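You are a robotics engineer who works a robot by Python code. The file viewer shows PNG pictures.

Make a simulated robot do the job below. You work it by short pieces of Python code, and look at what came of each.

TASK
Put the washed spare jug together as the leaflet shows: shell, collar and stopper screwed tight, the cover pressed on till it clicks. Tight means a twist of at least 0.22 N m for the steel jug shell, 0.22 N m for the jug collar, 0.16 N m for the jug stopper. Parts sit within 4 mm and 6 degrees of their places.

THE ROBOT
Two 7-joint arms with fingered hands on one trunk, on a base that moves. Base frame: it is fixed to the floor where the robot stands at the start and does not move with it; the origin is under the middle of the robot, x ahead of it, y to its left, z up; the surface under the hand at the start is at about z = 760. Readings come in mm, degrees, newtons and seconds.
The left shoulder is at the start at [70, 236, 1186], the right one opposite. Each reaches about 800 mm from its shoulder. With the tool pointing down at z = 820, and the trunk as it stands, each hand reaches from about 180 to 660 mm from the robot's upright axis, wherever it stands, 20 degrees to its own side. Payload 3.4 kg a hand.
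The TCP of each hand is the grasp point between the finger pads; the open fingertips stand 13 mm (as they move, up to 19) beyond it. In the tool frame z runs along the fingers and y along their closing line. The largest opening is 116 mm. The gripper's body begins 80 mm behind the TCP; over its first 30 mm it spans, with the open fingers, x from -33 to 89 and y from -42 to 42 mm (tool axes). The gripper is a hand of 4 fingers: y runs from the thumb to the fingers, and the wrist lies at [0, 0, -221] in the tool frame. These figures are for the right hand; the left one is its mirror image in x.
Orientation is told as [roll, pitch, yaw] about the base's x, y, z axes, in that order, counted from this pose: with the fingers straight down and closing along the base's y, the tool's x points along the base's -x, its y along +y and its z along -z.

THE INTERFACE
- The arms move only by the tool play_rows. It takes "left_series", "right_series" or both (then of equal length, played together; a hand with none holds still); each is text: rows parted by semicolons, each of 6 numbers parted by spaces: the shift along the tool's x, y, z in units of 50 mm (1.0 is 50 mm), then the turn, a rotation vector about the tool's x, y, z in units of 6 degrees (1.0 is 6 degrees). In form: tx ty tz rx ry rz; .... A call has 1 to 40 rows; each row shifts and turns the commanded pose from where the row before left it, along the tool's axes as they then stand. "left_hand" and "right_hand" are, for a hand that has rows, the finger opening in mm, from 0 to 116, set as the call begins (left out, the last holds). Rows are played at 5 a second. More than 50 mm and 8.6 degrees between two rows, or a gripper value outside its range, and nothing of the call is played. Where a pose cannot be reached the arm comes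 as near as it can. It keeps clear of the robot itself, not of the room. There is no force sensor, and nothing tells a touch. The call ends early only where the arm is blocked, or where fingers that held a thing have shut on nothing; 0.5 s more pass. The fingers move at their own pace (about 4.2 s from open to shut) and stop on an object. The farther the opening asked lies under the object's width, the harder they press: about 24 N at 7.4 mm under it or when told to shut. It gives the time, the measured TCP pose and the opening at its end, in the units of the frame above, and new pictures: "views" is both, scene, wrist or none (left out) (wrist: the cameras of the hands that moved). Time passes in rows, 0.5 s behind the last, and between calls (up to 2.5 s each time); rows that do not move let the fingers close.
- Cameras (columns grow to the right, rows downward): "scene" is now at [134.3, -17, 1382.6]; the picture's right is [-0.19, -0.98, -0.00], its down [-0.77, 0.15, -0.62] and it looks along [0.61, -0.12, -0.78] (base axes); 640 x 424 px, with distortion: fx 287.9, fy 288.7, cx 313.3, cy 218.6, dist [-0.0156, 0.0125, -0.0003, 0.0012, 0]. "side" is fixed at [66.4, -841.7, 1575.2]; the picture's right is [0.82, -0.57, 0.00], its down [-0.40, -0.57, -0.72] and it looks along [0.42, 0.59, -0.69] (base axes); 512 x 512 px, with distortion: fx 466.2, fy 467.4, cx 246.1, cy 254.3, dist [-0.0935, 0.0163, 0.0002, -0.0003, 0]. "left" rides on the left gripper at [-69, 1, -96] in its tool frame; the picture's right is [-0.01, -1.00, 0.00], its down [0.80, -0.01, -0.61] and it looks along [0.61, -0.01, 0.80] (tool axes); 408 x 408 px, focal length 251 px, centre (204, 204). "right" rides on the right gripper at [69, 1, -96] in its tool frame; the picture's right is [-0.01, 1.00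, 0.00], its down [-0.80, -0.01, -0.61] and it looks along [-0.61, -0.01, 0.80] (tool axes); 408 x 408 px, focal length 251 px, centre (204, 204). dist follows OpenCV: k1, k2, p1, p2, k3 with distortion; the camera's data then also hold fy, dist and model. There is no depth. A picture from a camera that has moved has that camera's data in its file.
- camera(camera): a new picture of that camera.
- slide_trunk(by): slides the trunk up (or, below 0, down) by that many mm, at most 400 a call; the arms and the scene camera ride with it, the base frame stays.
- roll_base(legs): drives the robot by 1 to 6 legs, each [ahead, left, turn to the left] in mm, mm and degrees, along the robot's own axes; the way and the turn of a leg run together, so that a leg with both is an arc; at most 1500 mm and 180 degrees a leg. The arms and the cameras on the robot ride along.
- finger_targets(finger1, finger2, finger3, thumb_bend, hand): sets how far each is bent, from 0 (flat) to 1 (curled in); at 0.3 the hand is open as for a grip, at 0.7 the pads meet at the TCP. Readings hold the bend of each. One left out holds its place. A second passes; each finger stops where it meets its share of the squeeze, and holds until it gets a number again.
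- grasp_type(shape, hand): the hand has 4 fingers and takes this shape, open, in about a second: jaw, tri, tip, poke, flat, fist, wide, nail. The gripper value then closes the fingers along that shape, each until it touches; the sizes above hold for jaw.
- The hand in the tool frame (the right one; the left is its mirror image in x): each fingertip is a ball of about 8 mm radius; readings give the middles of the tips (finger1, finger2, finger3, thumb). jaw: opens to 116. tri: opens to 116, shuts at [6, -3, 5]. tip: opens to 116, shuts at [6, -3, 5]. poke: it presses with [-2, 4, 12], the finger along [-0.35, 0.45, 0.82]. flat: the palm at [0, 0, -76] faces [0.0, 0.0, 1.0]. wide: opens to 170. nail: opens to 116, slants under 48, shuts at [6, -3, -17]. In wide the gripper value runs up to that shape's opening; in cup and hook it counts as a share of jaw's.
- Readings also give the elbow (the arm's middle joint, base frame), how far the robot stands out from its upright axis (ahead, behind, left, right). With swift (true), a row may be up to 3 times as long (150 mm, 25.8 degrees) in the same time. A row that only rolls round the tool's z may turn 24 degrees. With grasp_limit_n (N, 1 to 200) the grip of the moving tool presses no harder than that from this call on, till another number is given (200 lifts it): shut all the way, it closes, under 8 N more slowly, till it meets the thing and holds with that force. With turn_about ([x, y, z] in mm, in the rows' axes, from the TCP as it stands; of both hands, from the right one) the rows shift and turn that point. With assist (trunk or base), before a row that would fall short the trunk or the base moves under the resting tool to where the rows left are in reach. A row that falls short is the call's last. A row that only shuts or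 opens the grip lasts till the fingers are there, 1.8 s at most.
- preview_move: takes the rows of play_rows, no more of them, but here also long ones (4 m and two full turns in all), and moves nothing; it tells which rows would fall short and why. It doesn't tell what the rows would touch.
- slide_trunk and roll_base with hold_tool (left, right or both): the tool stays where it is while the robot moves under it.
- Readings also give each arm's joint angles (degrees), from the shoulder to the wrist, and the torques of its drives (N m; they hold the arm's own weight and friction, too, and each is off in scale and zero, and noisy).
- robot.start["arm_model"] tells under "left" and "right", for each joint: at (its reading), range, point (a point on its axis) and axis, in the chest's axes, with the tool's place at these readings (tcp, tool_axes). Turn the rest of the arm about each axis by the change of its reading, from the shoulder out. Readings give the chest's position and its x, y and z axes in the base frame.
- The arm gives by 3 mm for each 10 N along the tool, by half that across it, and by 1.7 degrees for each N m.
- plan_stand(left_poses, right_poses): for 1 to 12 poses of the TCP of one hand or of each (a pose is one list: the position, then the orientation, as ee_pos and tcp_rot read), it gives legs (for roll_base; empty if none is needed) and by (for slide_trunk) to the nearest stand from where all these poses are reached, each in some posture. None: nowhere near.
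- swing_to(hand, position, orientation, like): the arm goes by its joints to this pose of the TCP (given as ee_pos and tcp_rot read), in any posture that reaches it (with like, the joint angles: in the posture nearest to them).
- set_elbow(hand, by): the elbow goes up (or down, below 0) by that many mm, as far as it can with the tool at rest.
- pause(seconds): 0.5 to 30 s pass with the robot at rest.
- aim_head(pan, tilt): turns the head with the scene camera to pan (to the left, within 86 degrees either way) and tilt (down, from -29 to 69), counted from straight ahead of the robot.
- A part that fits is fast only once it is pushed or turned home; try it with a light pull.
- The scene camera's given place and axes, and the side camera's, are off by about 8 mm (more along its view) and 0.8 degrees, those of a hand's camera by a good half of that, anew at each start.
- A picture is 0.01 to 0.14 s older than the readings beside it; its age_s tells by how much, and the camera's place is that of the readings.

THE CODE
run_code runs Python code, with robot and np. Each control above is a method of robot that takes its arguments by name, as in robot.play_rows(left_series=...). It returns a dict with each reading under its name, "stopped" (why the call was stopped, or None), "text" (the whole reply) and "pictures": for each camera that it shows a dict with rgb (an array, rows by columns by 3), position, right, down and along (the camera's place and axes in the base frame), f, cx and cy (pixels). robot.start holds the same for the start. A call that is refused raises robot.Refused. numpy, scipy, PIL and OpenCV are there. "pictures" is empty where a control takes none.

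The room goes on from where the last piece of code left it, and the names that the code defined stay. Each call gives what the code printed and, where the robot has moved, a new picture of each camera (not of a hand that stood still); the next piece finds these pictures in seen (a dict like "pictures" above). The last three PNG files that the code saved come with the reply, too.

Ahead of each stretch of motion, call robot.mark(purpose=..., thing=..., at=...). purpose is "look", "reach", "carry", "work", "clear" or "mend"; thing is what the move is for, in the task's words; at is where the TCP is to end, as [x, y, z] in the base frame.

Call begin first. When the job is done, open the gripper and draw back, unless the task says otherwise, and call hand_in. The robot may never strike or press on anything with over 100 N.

Request:
begin()

```text
The code runs in /workdir/runs/start0.
time_s: 0.0
left_ee_pos: [543.7, 41.3, 1022.6]
left_tcp_rot: [0.1, 0.0, 0.0]
left_opening: 115.8
left_shape: jaw
left_bend: [0.3, 0.3, 0.3, 0.3]
left_fingertips: [[-19.3, 66.6, 5.5], [18.8, 66.1, 4.6], [19.5, -65.9, 5.2], [-18.0, -66.1, 5.7]]
left_joint angles: [89.6, 12.6, -77.6, 67.5, -95.2, 101.1, -35.7]
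left_joint torques: [8.5, -1.16, 8.38, -0.85, 0.12, -0.02, 0.19]
left_elbow: [340.1, 269.2, 1186.2]
right_ee_pos: [364.9, -304.9, 1077.1]
right_tcp_rot: [0.1, 0.0, 0.1]
right_opening: 115.8
right_shape: jaw
right_bend: [0.3, 0.3, 0.3, 0.3]
right_fingertips: [[18.5, 66.3, 4.9], [-18.5, 66.0, 4.9], [-19.7, -66.0, 5.3], [19.4, -66.2, 4.6]]
right_joint angles: [-7.4, 115.4, 21.4, 124.5, 117.9, -85.9, -50.0]
right_joint torques: [6.34, 6.57, 4.87, -2.54, 0.0, -0.02, 0.01]
right_elbow: [113.5, -479.4, 1309.7]
trunk travel left (down, up): [-692.0, 248.0]
robot x, y, heading: [-0.1, 0.8, -0.1]
stands out: [639.0, 263.0, 339.0, 557.0]
chest position: [3.3, -1.1, 1185.8]
chest axes: [[1.0, 0.0, -0.0027], [0.0, 1.0, 0.0011], [0.0027, -0.0011, 1.0]]
head pan, tilt: [-10.9, 51.5]
at 0 s; pictures: scene, right, left, side
```

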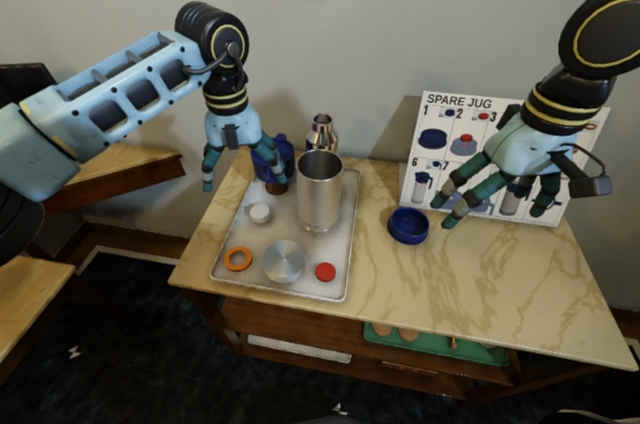

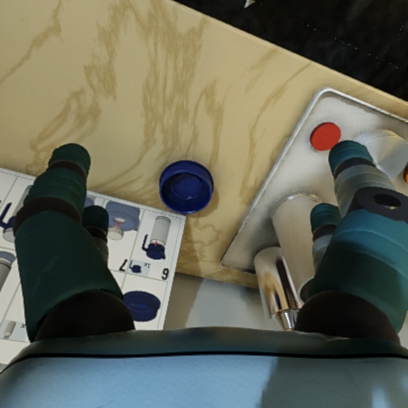

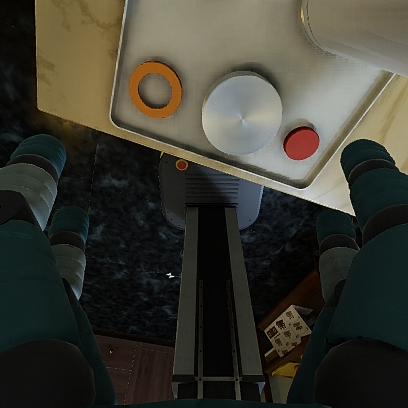

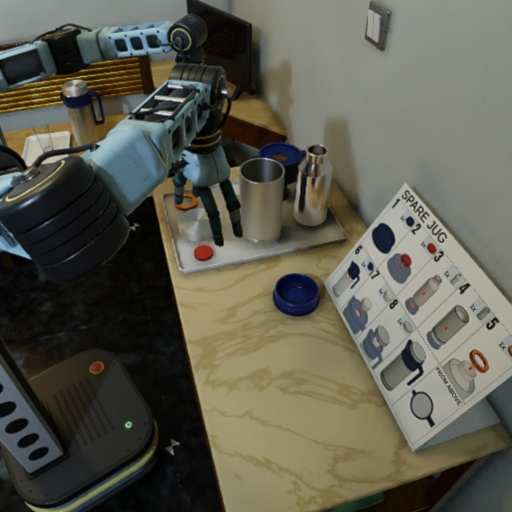

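```python
from PIL import Image
import cv2, os
print(robot.start.keys())
P=robot.start['pictures']
for k,v in P.items():
    print(k,{a:(b if a!='rgb' else b.shape) for a,b in v.items()})
def crop(p,box,s,name):
    im=Image.fromarray(p['rgb']).crop(box)
    im=im.resize((int(im.width*s),int(im.height*s)),Image.LANCZOS); im.save(name)
crop(P['side'],(312,170,512,460),5,'a.png')
crop(P['scene'],(390,80,620,240),5,'b.png')
crop(P['scene'],(190,100,440,320),5,'c.png')
print(robot.start['arm_model'])
```

```text
dict_keys(['stopped', 'text', 'time_s', 'left_ee_pos', 'left_tcp_rot', 'left_opening', 'left_shape', 'left_bend', 'left_fingertips', 'left_joint angles', 'left_joint torques', 'left_elbow', 'right_ee_pos', 'right_tcp_rot', 'right_opening', 'right_shape', 'right_bend', 'right_fingertips', 'right_joint angles', 'right_joint torques', 'right_elbow', 'trunk travel left (down, up)', 'robot x, y, heading', 'stands out', 'chest position', 'chest axes', 'head pan, tilt', 'pictures', 'arm_model'])
scene {'position': array([ 134.3,  -17. , 1382.6]), 'right': array([-1.889e-01, -9.820e-01, -6.000e-04]), 'down': array([-0.7699,  0.1484, -0.6207]), 'along': array([ 0.6096, -0.1168, -0.7841]), 'f': 287.9, 'cx': 313.3, 'cy': 218.6, 'fy': 288.7, 'dist': array([-0.0156,  0.0125, -0.0003,  0.0012,  0.    ]), 'model': 'radial', 'age_s': 0.044, 'rgb': (424, 640, 3)}
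right {'position': array([ 294.8, -302.5, 1173.9]), 'right': array([0.0093, 1.    , 0.002 ]), 'down': array([ 0.7951, -0.0086,  0.6065]), 'along': array([ 0.6065, -0.0041, -0.7951]), 'f': 250.9, 'cx': 204.0, 'cy': 204.0, 'age_s': 0.048, 'rgb': (408, 408, 3)}
left {'position': array([ 613.7,   41.8, 1118.8]), 'right': array([ 8.3e-03, -1.0e+00, -9.0e-04]), 'down': array([-0.7942, -0.0071,  0.6077]), 'along': array([-0.6077, -0.0044, -0.7942]), 'f': 250.9, 'cx': 204.0, 'cy': 204.0, 'age_s': 0.041, 'rgb': (408, 408, 3)}
side {'position': array([  66.4, -841.7, 1575.2]), 'right': array([ 0.819 , -0.5738,  0.    ]), 'down': array([-0.3961, -0.5654, -0.7235]), 'along': array([ 0.4151,  0.5926, -0.6903]), 'f': 466.2, 'cx': 246.1, 'cy': 254.3, 'fy': 467.4, 'dist': array([-0.0935,  0.0163,  0.0002, -0.0003,  0.    ]), 'model': 'radial', 'age_s': 0.034, 'rgb': (512, 512, 3)}
{'left': {'at': [89.61, 12.62, -77.64, 67.45, -95.21, 101.11, -35.72], 'range': [[-66.0, 170.0], [-23.0, 147.0], [-147.0, 147.0], [2.0, 144.0], [-164.0, 164.0], [-115.0, 115.0], [-172.0, 172.0]], 'point': [[66.8, 170.5, 0.1], [66.8, 237.4, 0.0], [146.9, 255.3, -0.3], [339.9, 269.8, 5.0], [418.9, 208.8, 21.6], [537.0, 44.4, 62.0], [537.2, 44.3, 7.0]], 'axis': [[0.0, -1.0, 0.0011], [0.0042, 0.0011, 1.0], [-0.9758, -0.2185, 0.0043], [0.0427, -0.21, -0.9768], [-0.5721, 0.7963, -0.1962], [0.8118, 0.5839, 0.0029], [-0.0044, 0.0012, 1.0]], 'slides': [False, False, False, False, False, False, False], 'tcp': [538.0, 44.1, -159.4], 'tool_axes': [[-1.0, -0.0001, -0.0044], [-0.0001, 1.0, -0.0012], [0.0044, -0.0012, -1.0]]}, 'right': {'at': [-7.4, 115.39, 21.44, 124.52, 117.9, -85.91, -49.98], 'range': [[-66.0, 170.0], [-23.0, 147.0], [-147.0, 147.0], [2.0, 144.0], [-164.0, 164.0], [-115.0, 115.0], [-172.0, 172.0]], 'point':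 [[66.8, -167.9, 0.5], [66.8, -234.8, 0.5], [71.3, -308.9, 35.5], [109.3, -477.2, 123.2], [200.5, -433.8, 130.0], [358.3, -301.5, 115.8], [358.5, -301.5, 60.8]], 'axis': [[0.0, -1.0, 0.0011], [-0.992, 0.0001, 0.1261], [0.0541, -0.9029, 0.4263], [-0.2565, 0.4001, 0.8798], [0.7645, 0.641, -0.0686], [0.6427, -0.7661, 0.004], [0.0046, -0.0013, -1.0]], 'slides': [False, False, False, False, False, False, False], 'tcp': [359.3, -301.7, -105.6], 'tool_axes': [[-1.0, 0.0005, -0.0046], [0.0005, 1.0, -0.0013], [0.0046, -0.0013, -1.0]]}}
at 0 s; pictures: a.png, b.png, c.png
```

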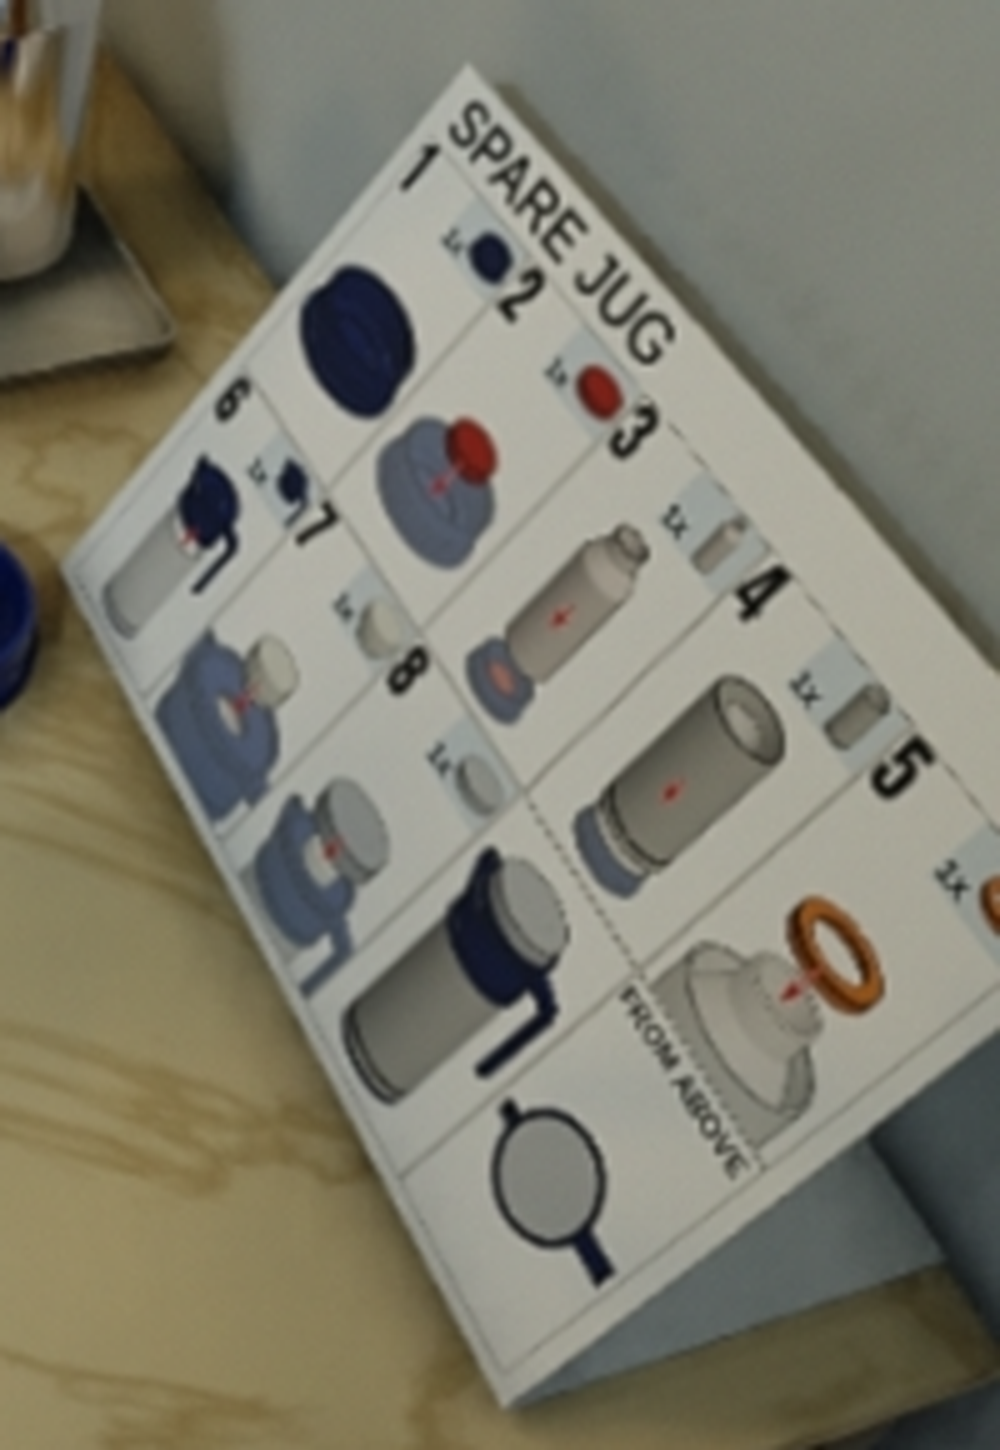

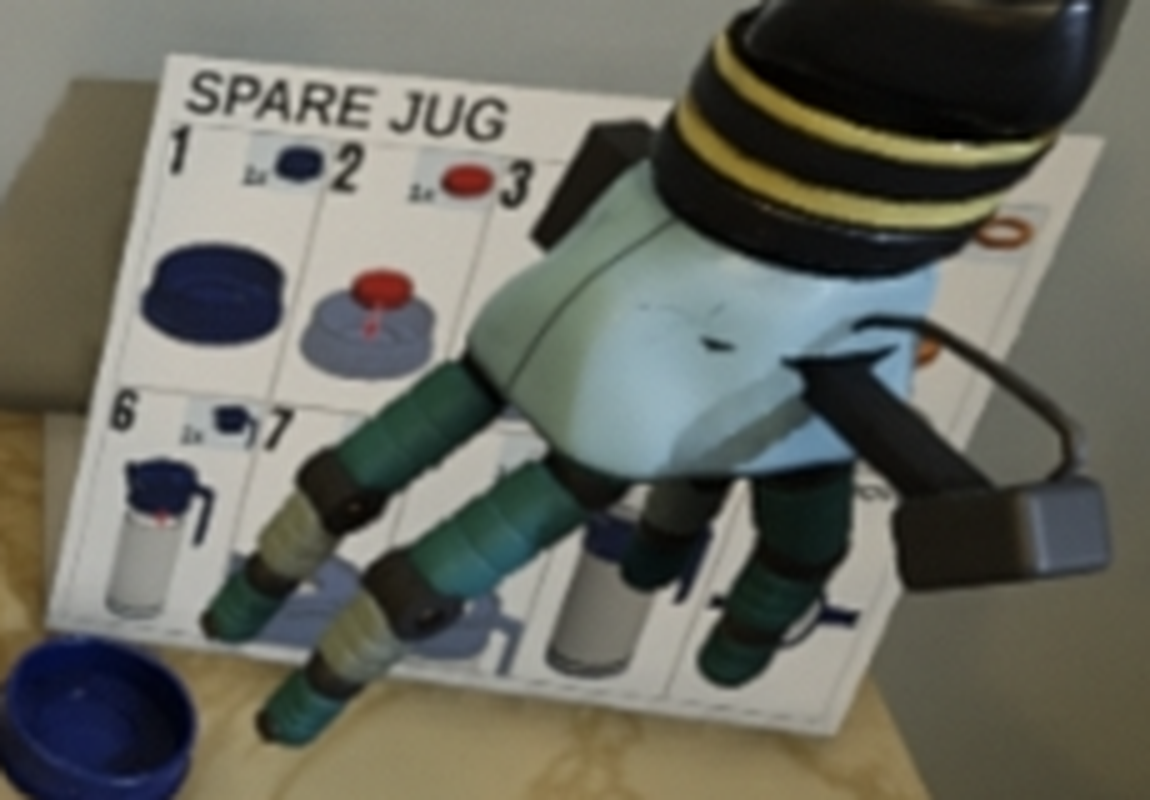

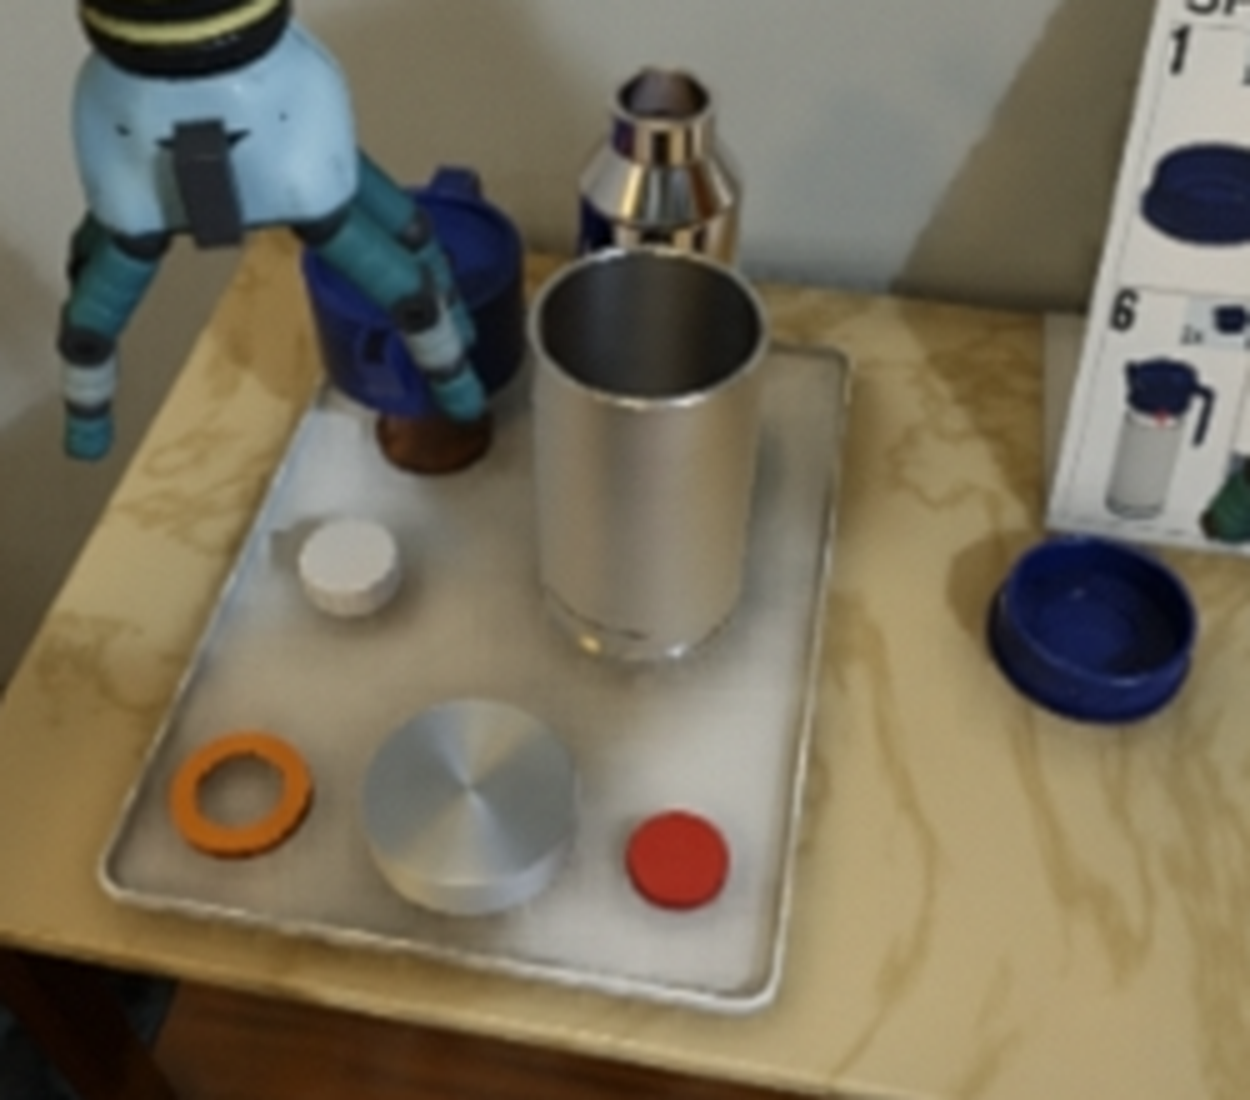

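```python
def avg(cam,n=8):
    ps=[robot.camera(camera=cam)['pictures'][cam] for _ in range(n)]
    p=dict(ps[-1]); p['rgb']=np.clip(np.mean([q['rgb'].astype(float) for q in ps],0)+.5,0,255).astype(np.uint8); return p
S0=avg('side'); C0=avg('scene'); L0=avg('left'); R0=avg('right')
src=np.float32([[312+467/5,170+65/5],[312+ 1000/5+46,170+160+15],[312+508/5,170+1405/5],[312+62/5,170+568/5]])
src[1]=[540,352]
H=cv2.getPerspectiveTransform(src,np.float32([[0,0],[1500,0],[1500,1000],[0,1000]]))
Image.fromarray(cv2.warpPerspective(S0['rgb'],H,(1500,1000),flags=cv2.INTER_CUBIC)).save('a.png')
crop(S0,(150,120,360,330),6,'b.png')
crop(L0,(60,0,408,230),4,'c.png')
```

```text
at 0 s; pictures: a.png, b.png, c.png
```

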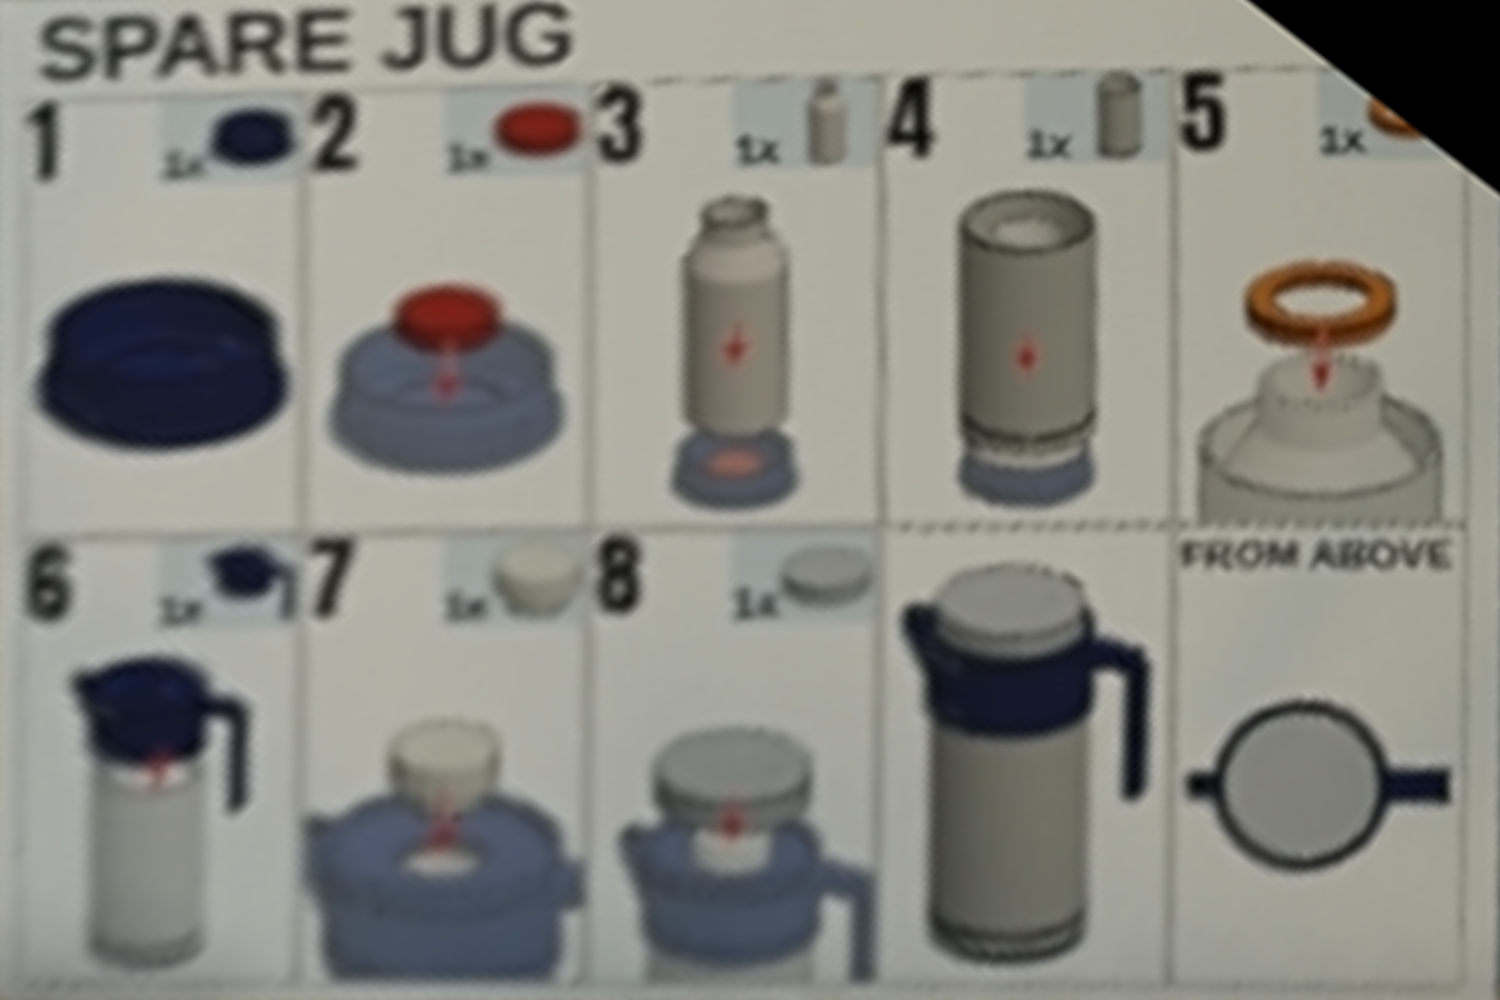

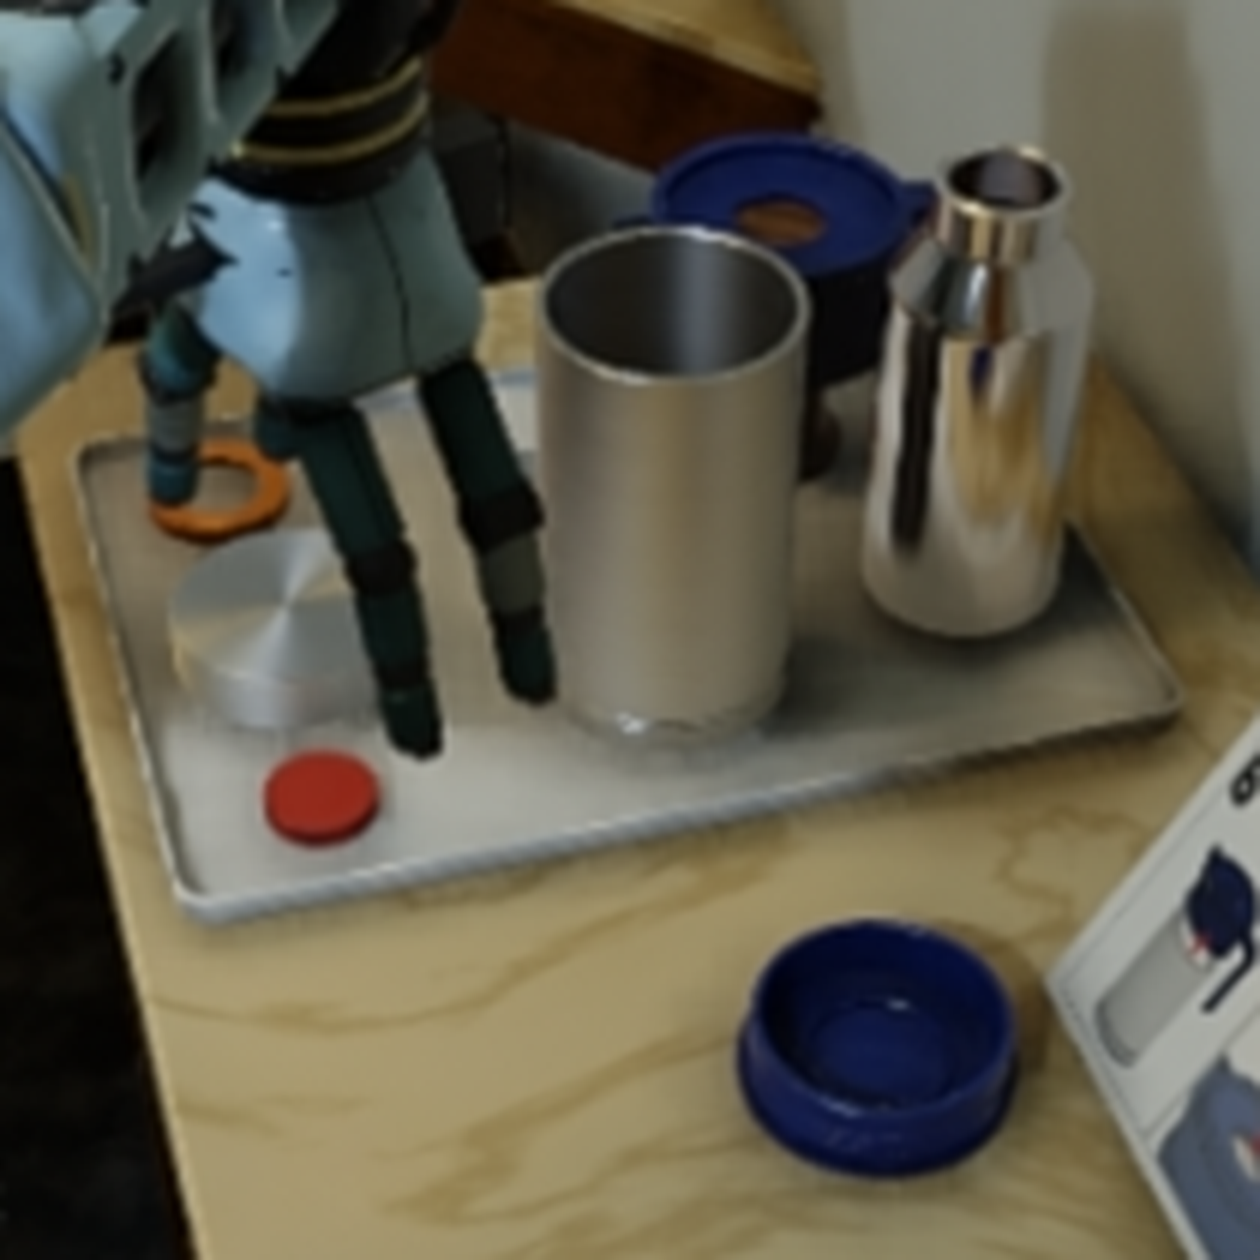

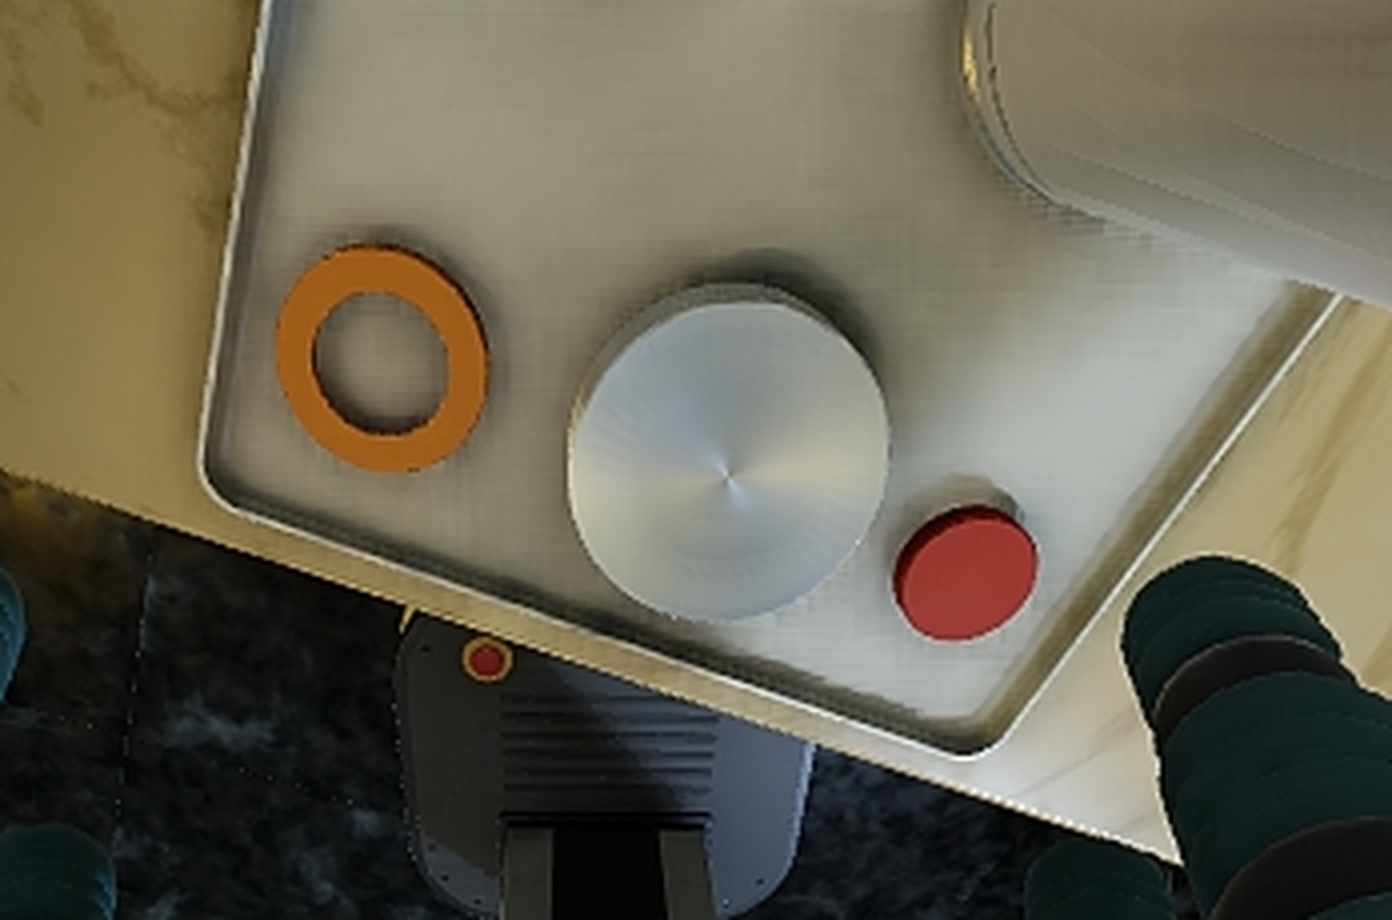

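```python
from scipy.spatial.transform import Rotation as Rot
from scipy.optimize import least_squares
from scipy import ndimage as ndi
def KD(p):
    K=np.array([[p['f'],0,p['cx']],[0,p.get('fy',p['f']),p['cy']],[0,0,1.]])
    return K,np.array(p.get('dist',np.zeros(5)),float)
def Rc(p):
    R=np.array([p['right'],p['down'],p['along']],float)
    u,s,vt=np.linalg.svd(R); return u@vt
def proj(p,X):
    X=np.atleast_2d(np.array(X,float)); K,D=KD(p)
    c=(X-p['position'])@Rc(p).T
    x=c[:,0]/c[:,2]; y=c[:,1]/c[:,2]; r2=x*x+y*y
    k=1+D[0]*r2+D[1]*r2**2+D[4]*r2**3
    xd=x*k+2*D[2]*x*y+D[3]*(r2+2*x*x); yd=y*k+D[2]*(r2+2*y*y)+2*D[3]*x*y
    return np.c_[K[0,0]*xd+K[0,2],K[1,1]*yd+K[1,2]]
def ray(p,uv):
    K,D=KD(p); uv=np.atleast_2d(np.array(uv,float))
    n=cv2.undistortPoints(uv[:,None,:],K,D)[:,0]
    d=np.c_[n,np.ones(len(n))]@Rc(p); return d/np.linalg.norm(d,axis=1)[:,None]
def onz(p,uv,z):
    d=ray(p,uv); t=(z-p['position'][2])/d[:,2]; r=p['position']+d*t[:,None]; return r[0] if len(r)==1 else r
def tri(obs):
    A=np.zeros((3,3));b=np.zeros(3)
    for p,uv in obs:
        d=ray(p,uv)[0]; M=np.eye(3)-np.outer(d,d); A+=M; b+=M@p['position']
    X=np.linalg.solve(A,b)
    return X.round(1),[ (proj(p,X)[0]-uv).round(1) for p,uv in obs]
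np.set_printoptions(suppress=True,precision=2,linewidth=160)
cs=lambda x,y:(190+x/5-.5,100+y/5-.5)
ss=lambda x,y:(150+x/6-.5,120+y/6-.5)
ls=lambda x,y:(60+x/4-.5,y/4-.5)
print('pad',tri([(C0,cs(678,856)),(S0,ss(321,792)),(L0,ls(968,578)),(R0,(325,136))]))
print('cover',tri([(C0,cs(471,793)),(S0,ss(287,604)),(L0,ls(728,476))]))
print('ring',tri([(C0,cs(241,790)),(S0,ss(218,485)),(L0,ls(380,361))]))
print('shell top',tri([(C0,cs(650,325)),(S0,ss(673,305))]))
print('liner top',tri([(C0,cs(663,97)),(S0,ss(1004,181))]))
print('base top',tri([(C0,cs(1098,612)),(S0,ss(884,1016)),(R0,(186,187))]))
print('tray corner',tri([(C0,cs(765,1002)),(S0,ss(190,905)),(L0,ls(975,755)),(R0,(324,88))]))
print('table corner',tri([(C0,(168,283)),(L0,(37,109))]))
crop(R0,(130,60,408,340),5,'a.png')
crop(C0,(235,105,355,245),10,'b.png')
crop(S0,(40,60,140,160),10,'c.png')
```

```text
pad (array([ 457.2, -101.2,  778.5]), [array([-2.5, -3.8]), array([0.7, 4. ]), array([-0.1,  4.1]), array([ 2. , -0.5])])
cover (array([498.4,  -7.7, 796.7]), [array([-3.2, -3.6]), array([0.8, 3.5]), array([0. , 5.6])])
ring (array([528.2, 102.9, 781.4]), [array([-3.4, -2.7]), array([1.7, 2.8]), array([1.2, 6.3])])
shell top (array([ 610.5, -120.2,  970. ]), [array([-0.9, -3.9]), array([-1.9,  3.3])])
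liner top (array([ 746.8, -154. ,  993.1]), [array([-0.9, -4.1]), array([-1.7,  3.8])])
base top (array([ 541.2, -339.8,  805. ]), [array([-2.1, -4.4]), array([-5. ,  4.3]), array([-2.3,  1.4])])
tray corner (array([ 381.2, -123.9,  777.5]), [array([-2.7, -4.6]), array([0.2, 3.6]), array([0.4, 2.7]), array([ 2.2, -2.5])])
table corner (array([501.4, 273. , 751.6]), [array([-2.6, -0.6]), array([4.9, 0.2])])
at 0 s; pictures: a.png, b.png, c.png
```

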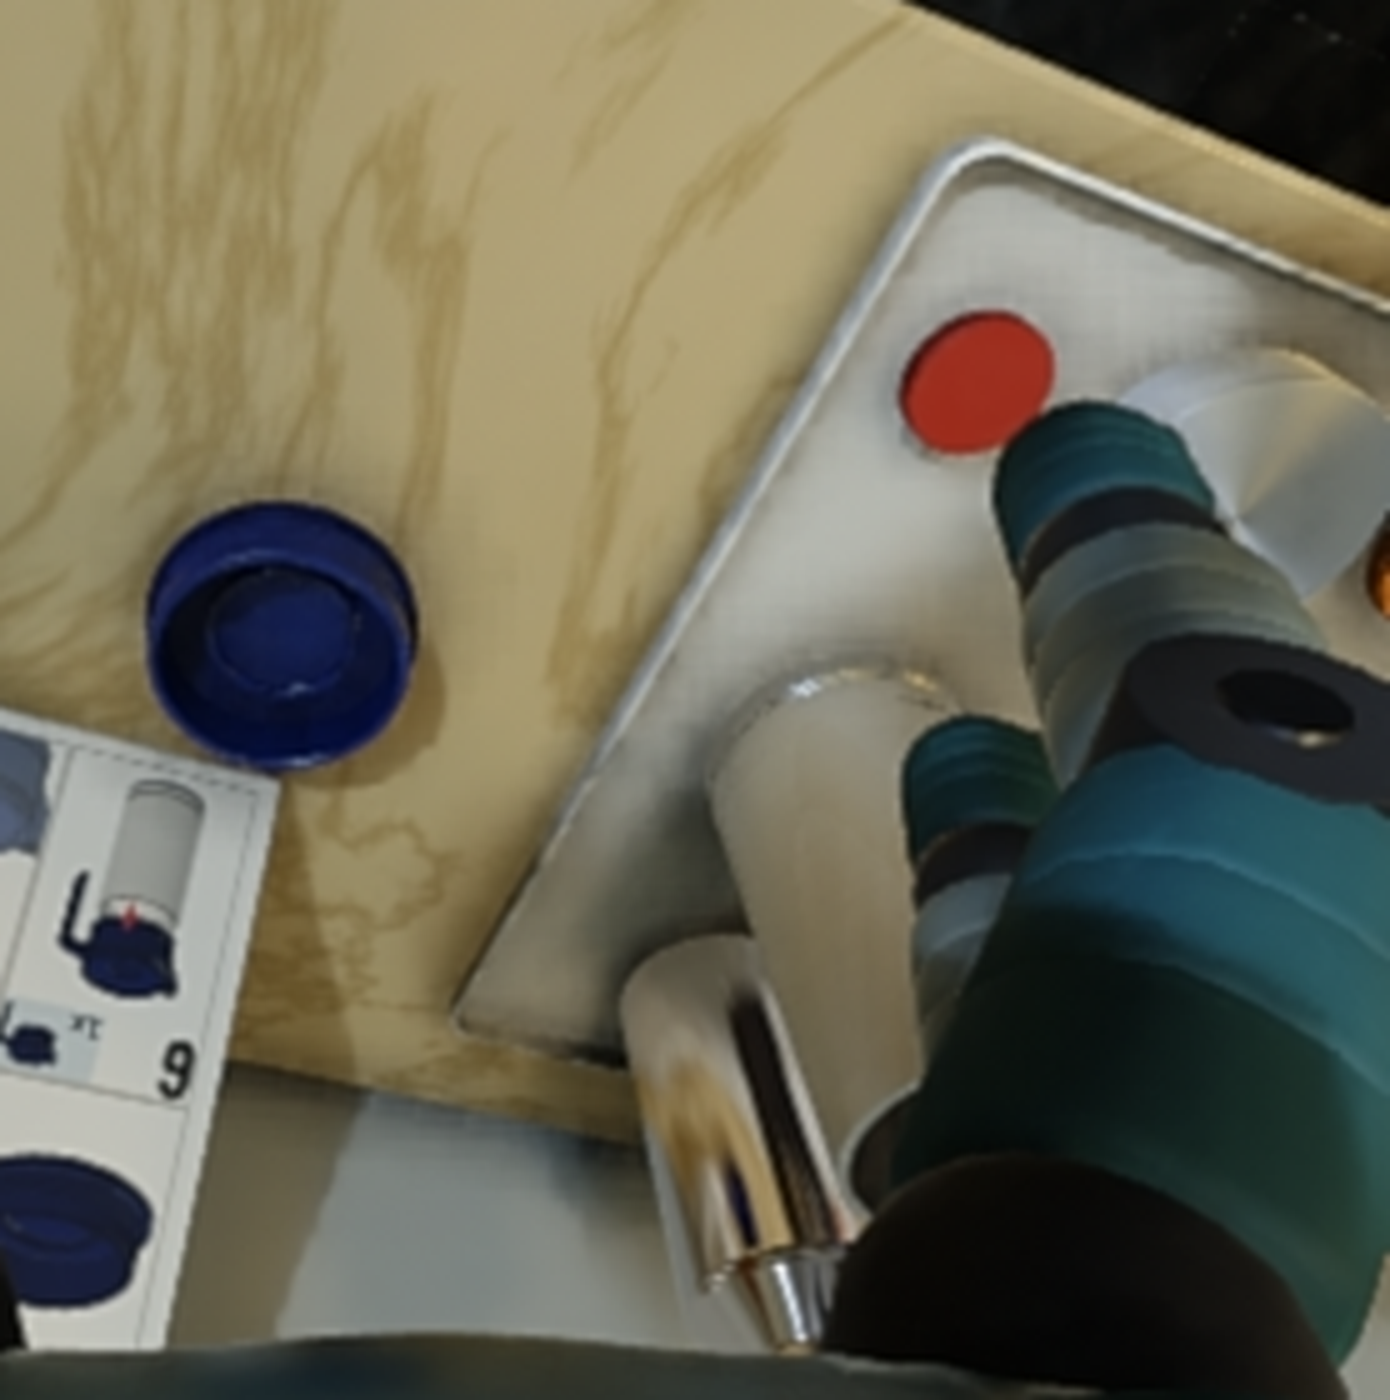

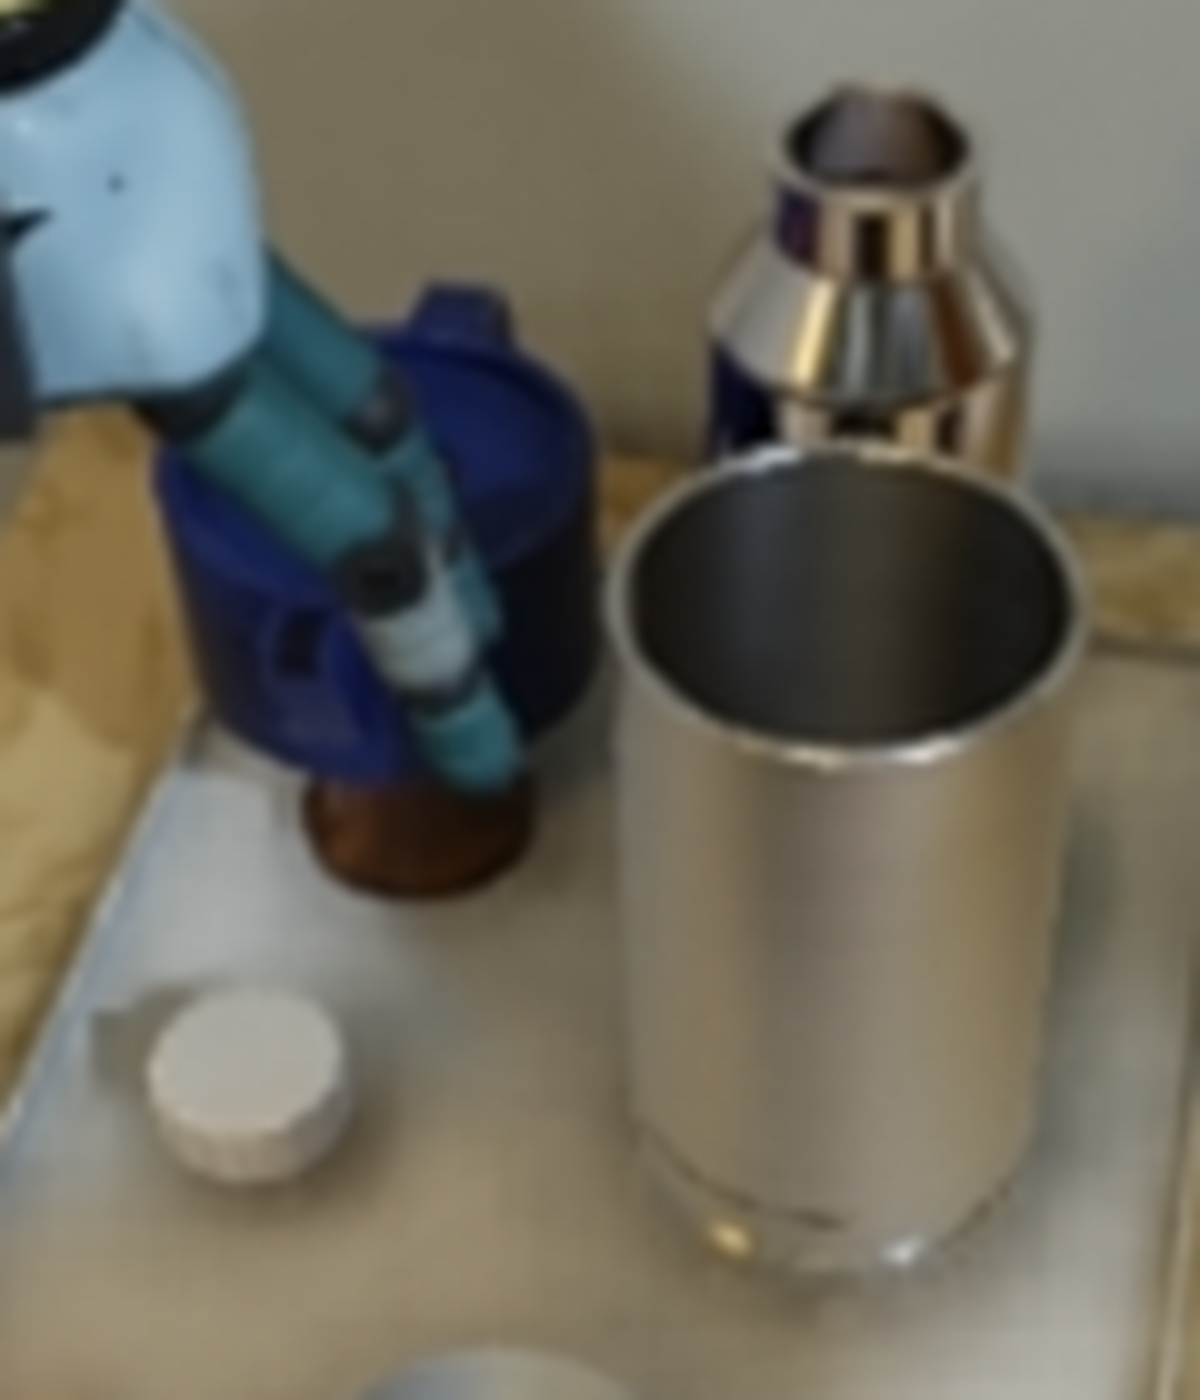

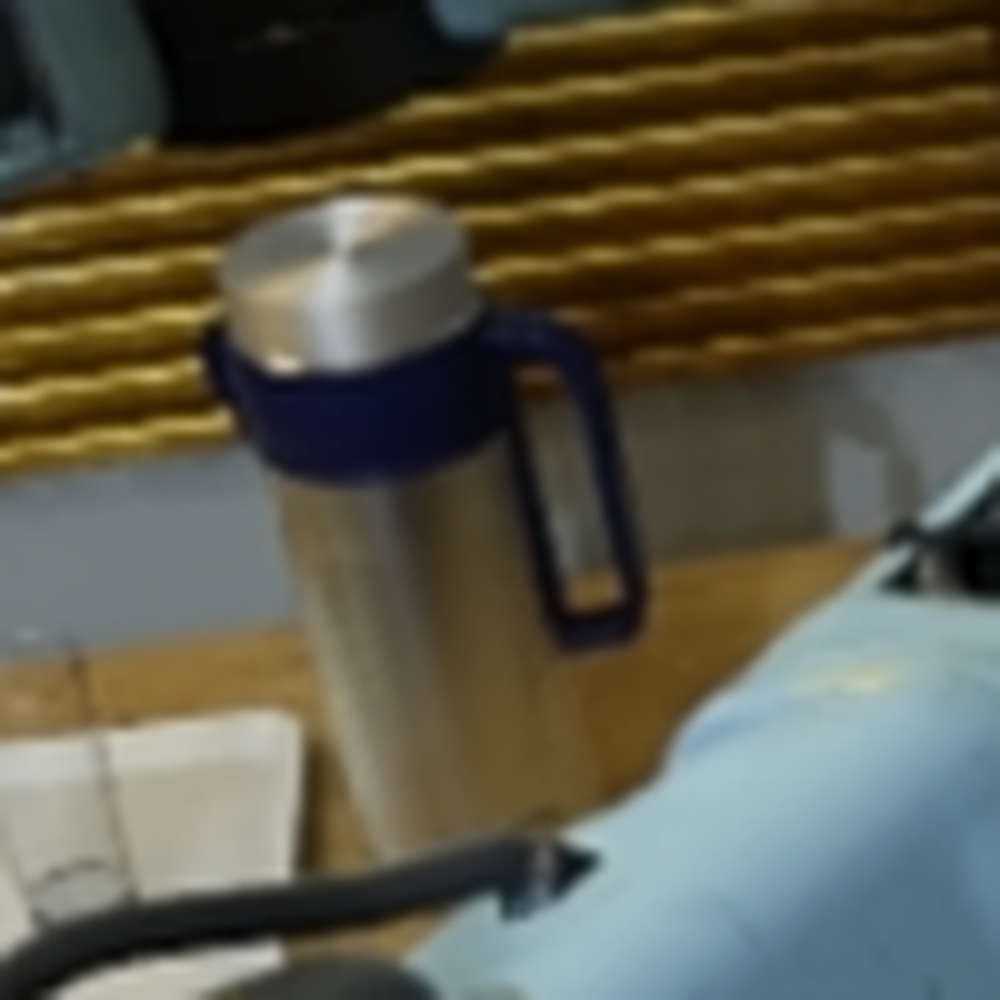

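```python
def cropg(p,box,s,name,g=1.0):
    a=(255*(p['rgb']/255.)**g).astype(np.uint8)
    im=Image.fromarray(a).crop(box)
    im=im.resize((int(im.width*s),int(im.height*s)),Image.BICUBIC); im.save(name)
cropg(C0,(140,250,640,424),3,'a.png',0.45)
cropg(S0,(0,280,420,512),3.5,'b.png',0.45)
cropg(L0,(100,120,340,408),4,'c.png',0.45)
print(tri([(S0,(96,368)),(L0,(181,165))]))
for uv in [(168,283),(636,367),(245,147),(560,205)]: print(onz(C0,uv,760))
```

```text
(array([142.5, 128.3, 257.5]), [array([0.4, 0.1]), array([-0.2,  0.3])])
[493.7 262.9 760. ]
[ 137.89 -656.81  760.  ]
[970.6   62.02 760.  ]
[ 532.96 -813.67  760.  ]
at 0 s; pictures: a.png, b.png, c.png
```

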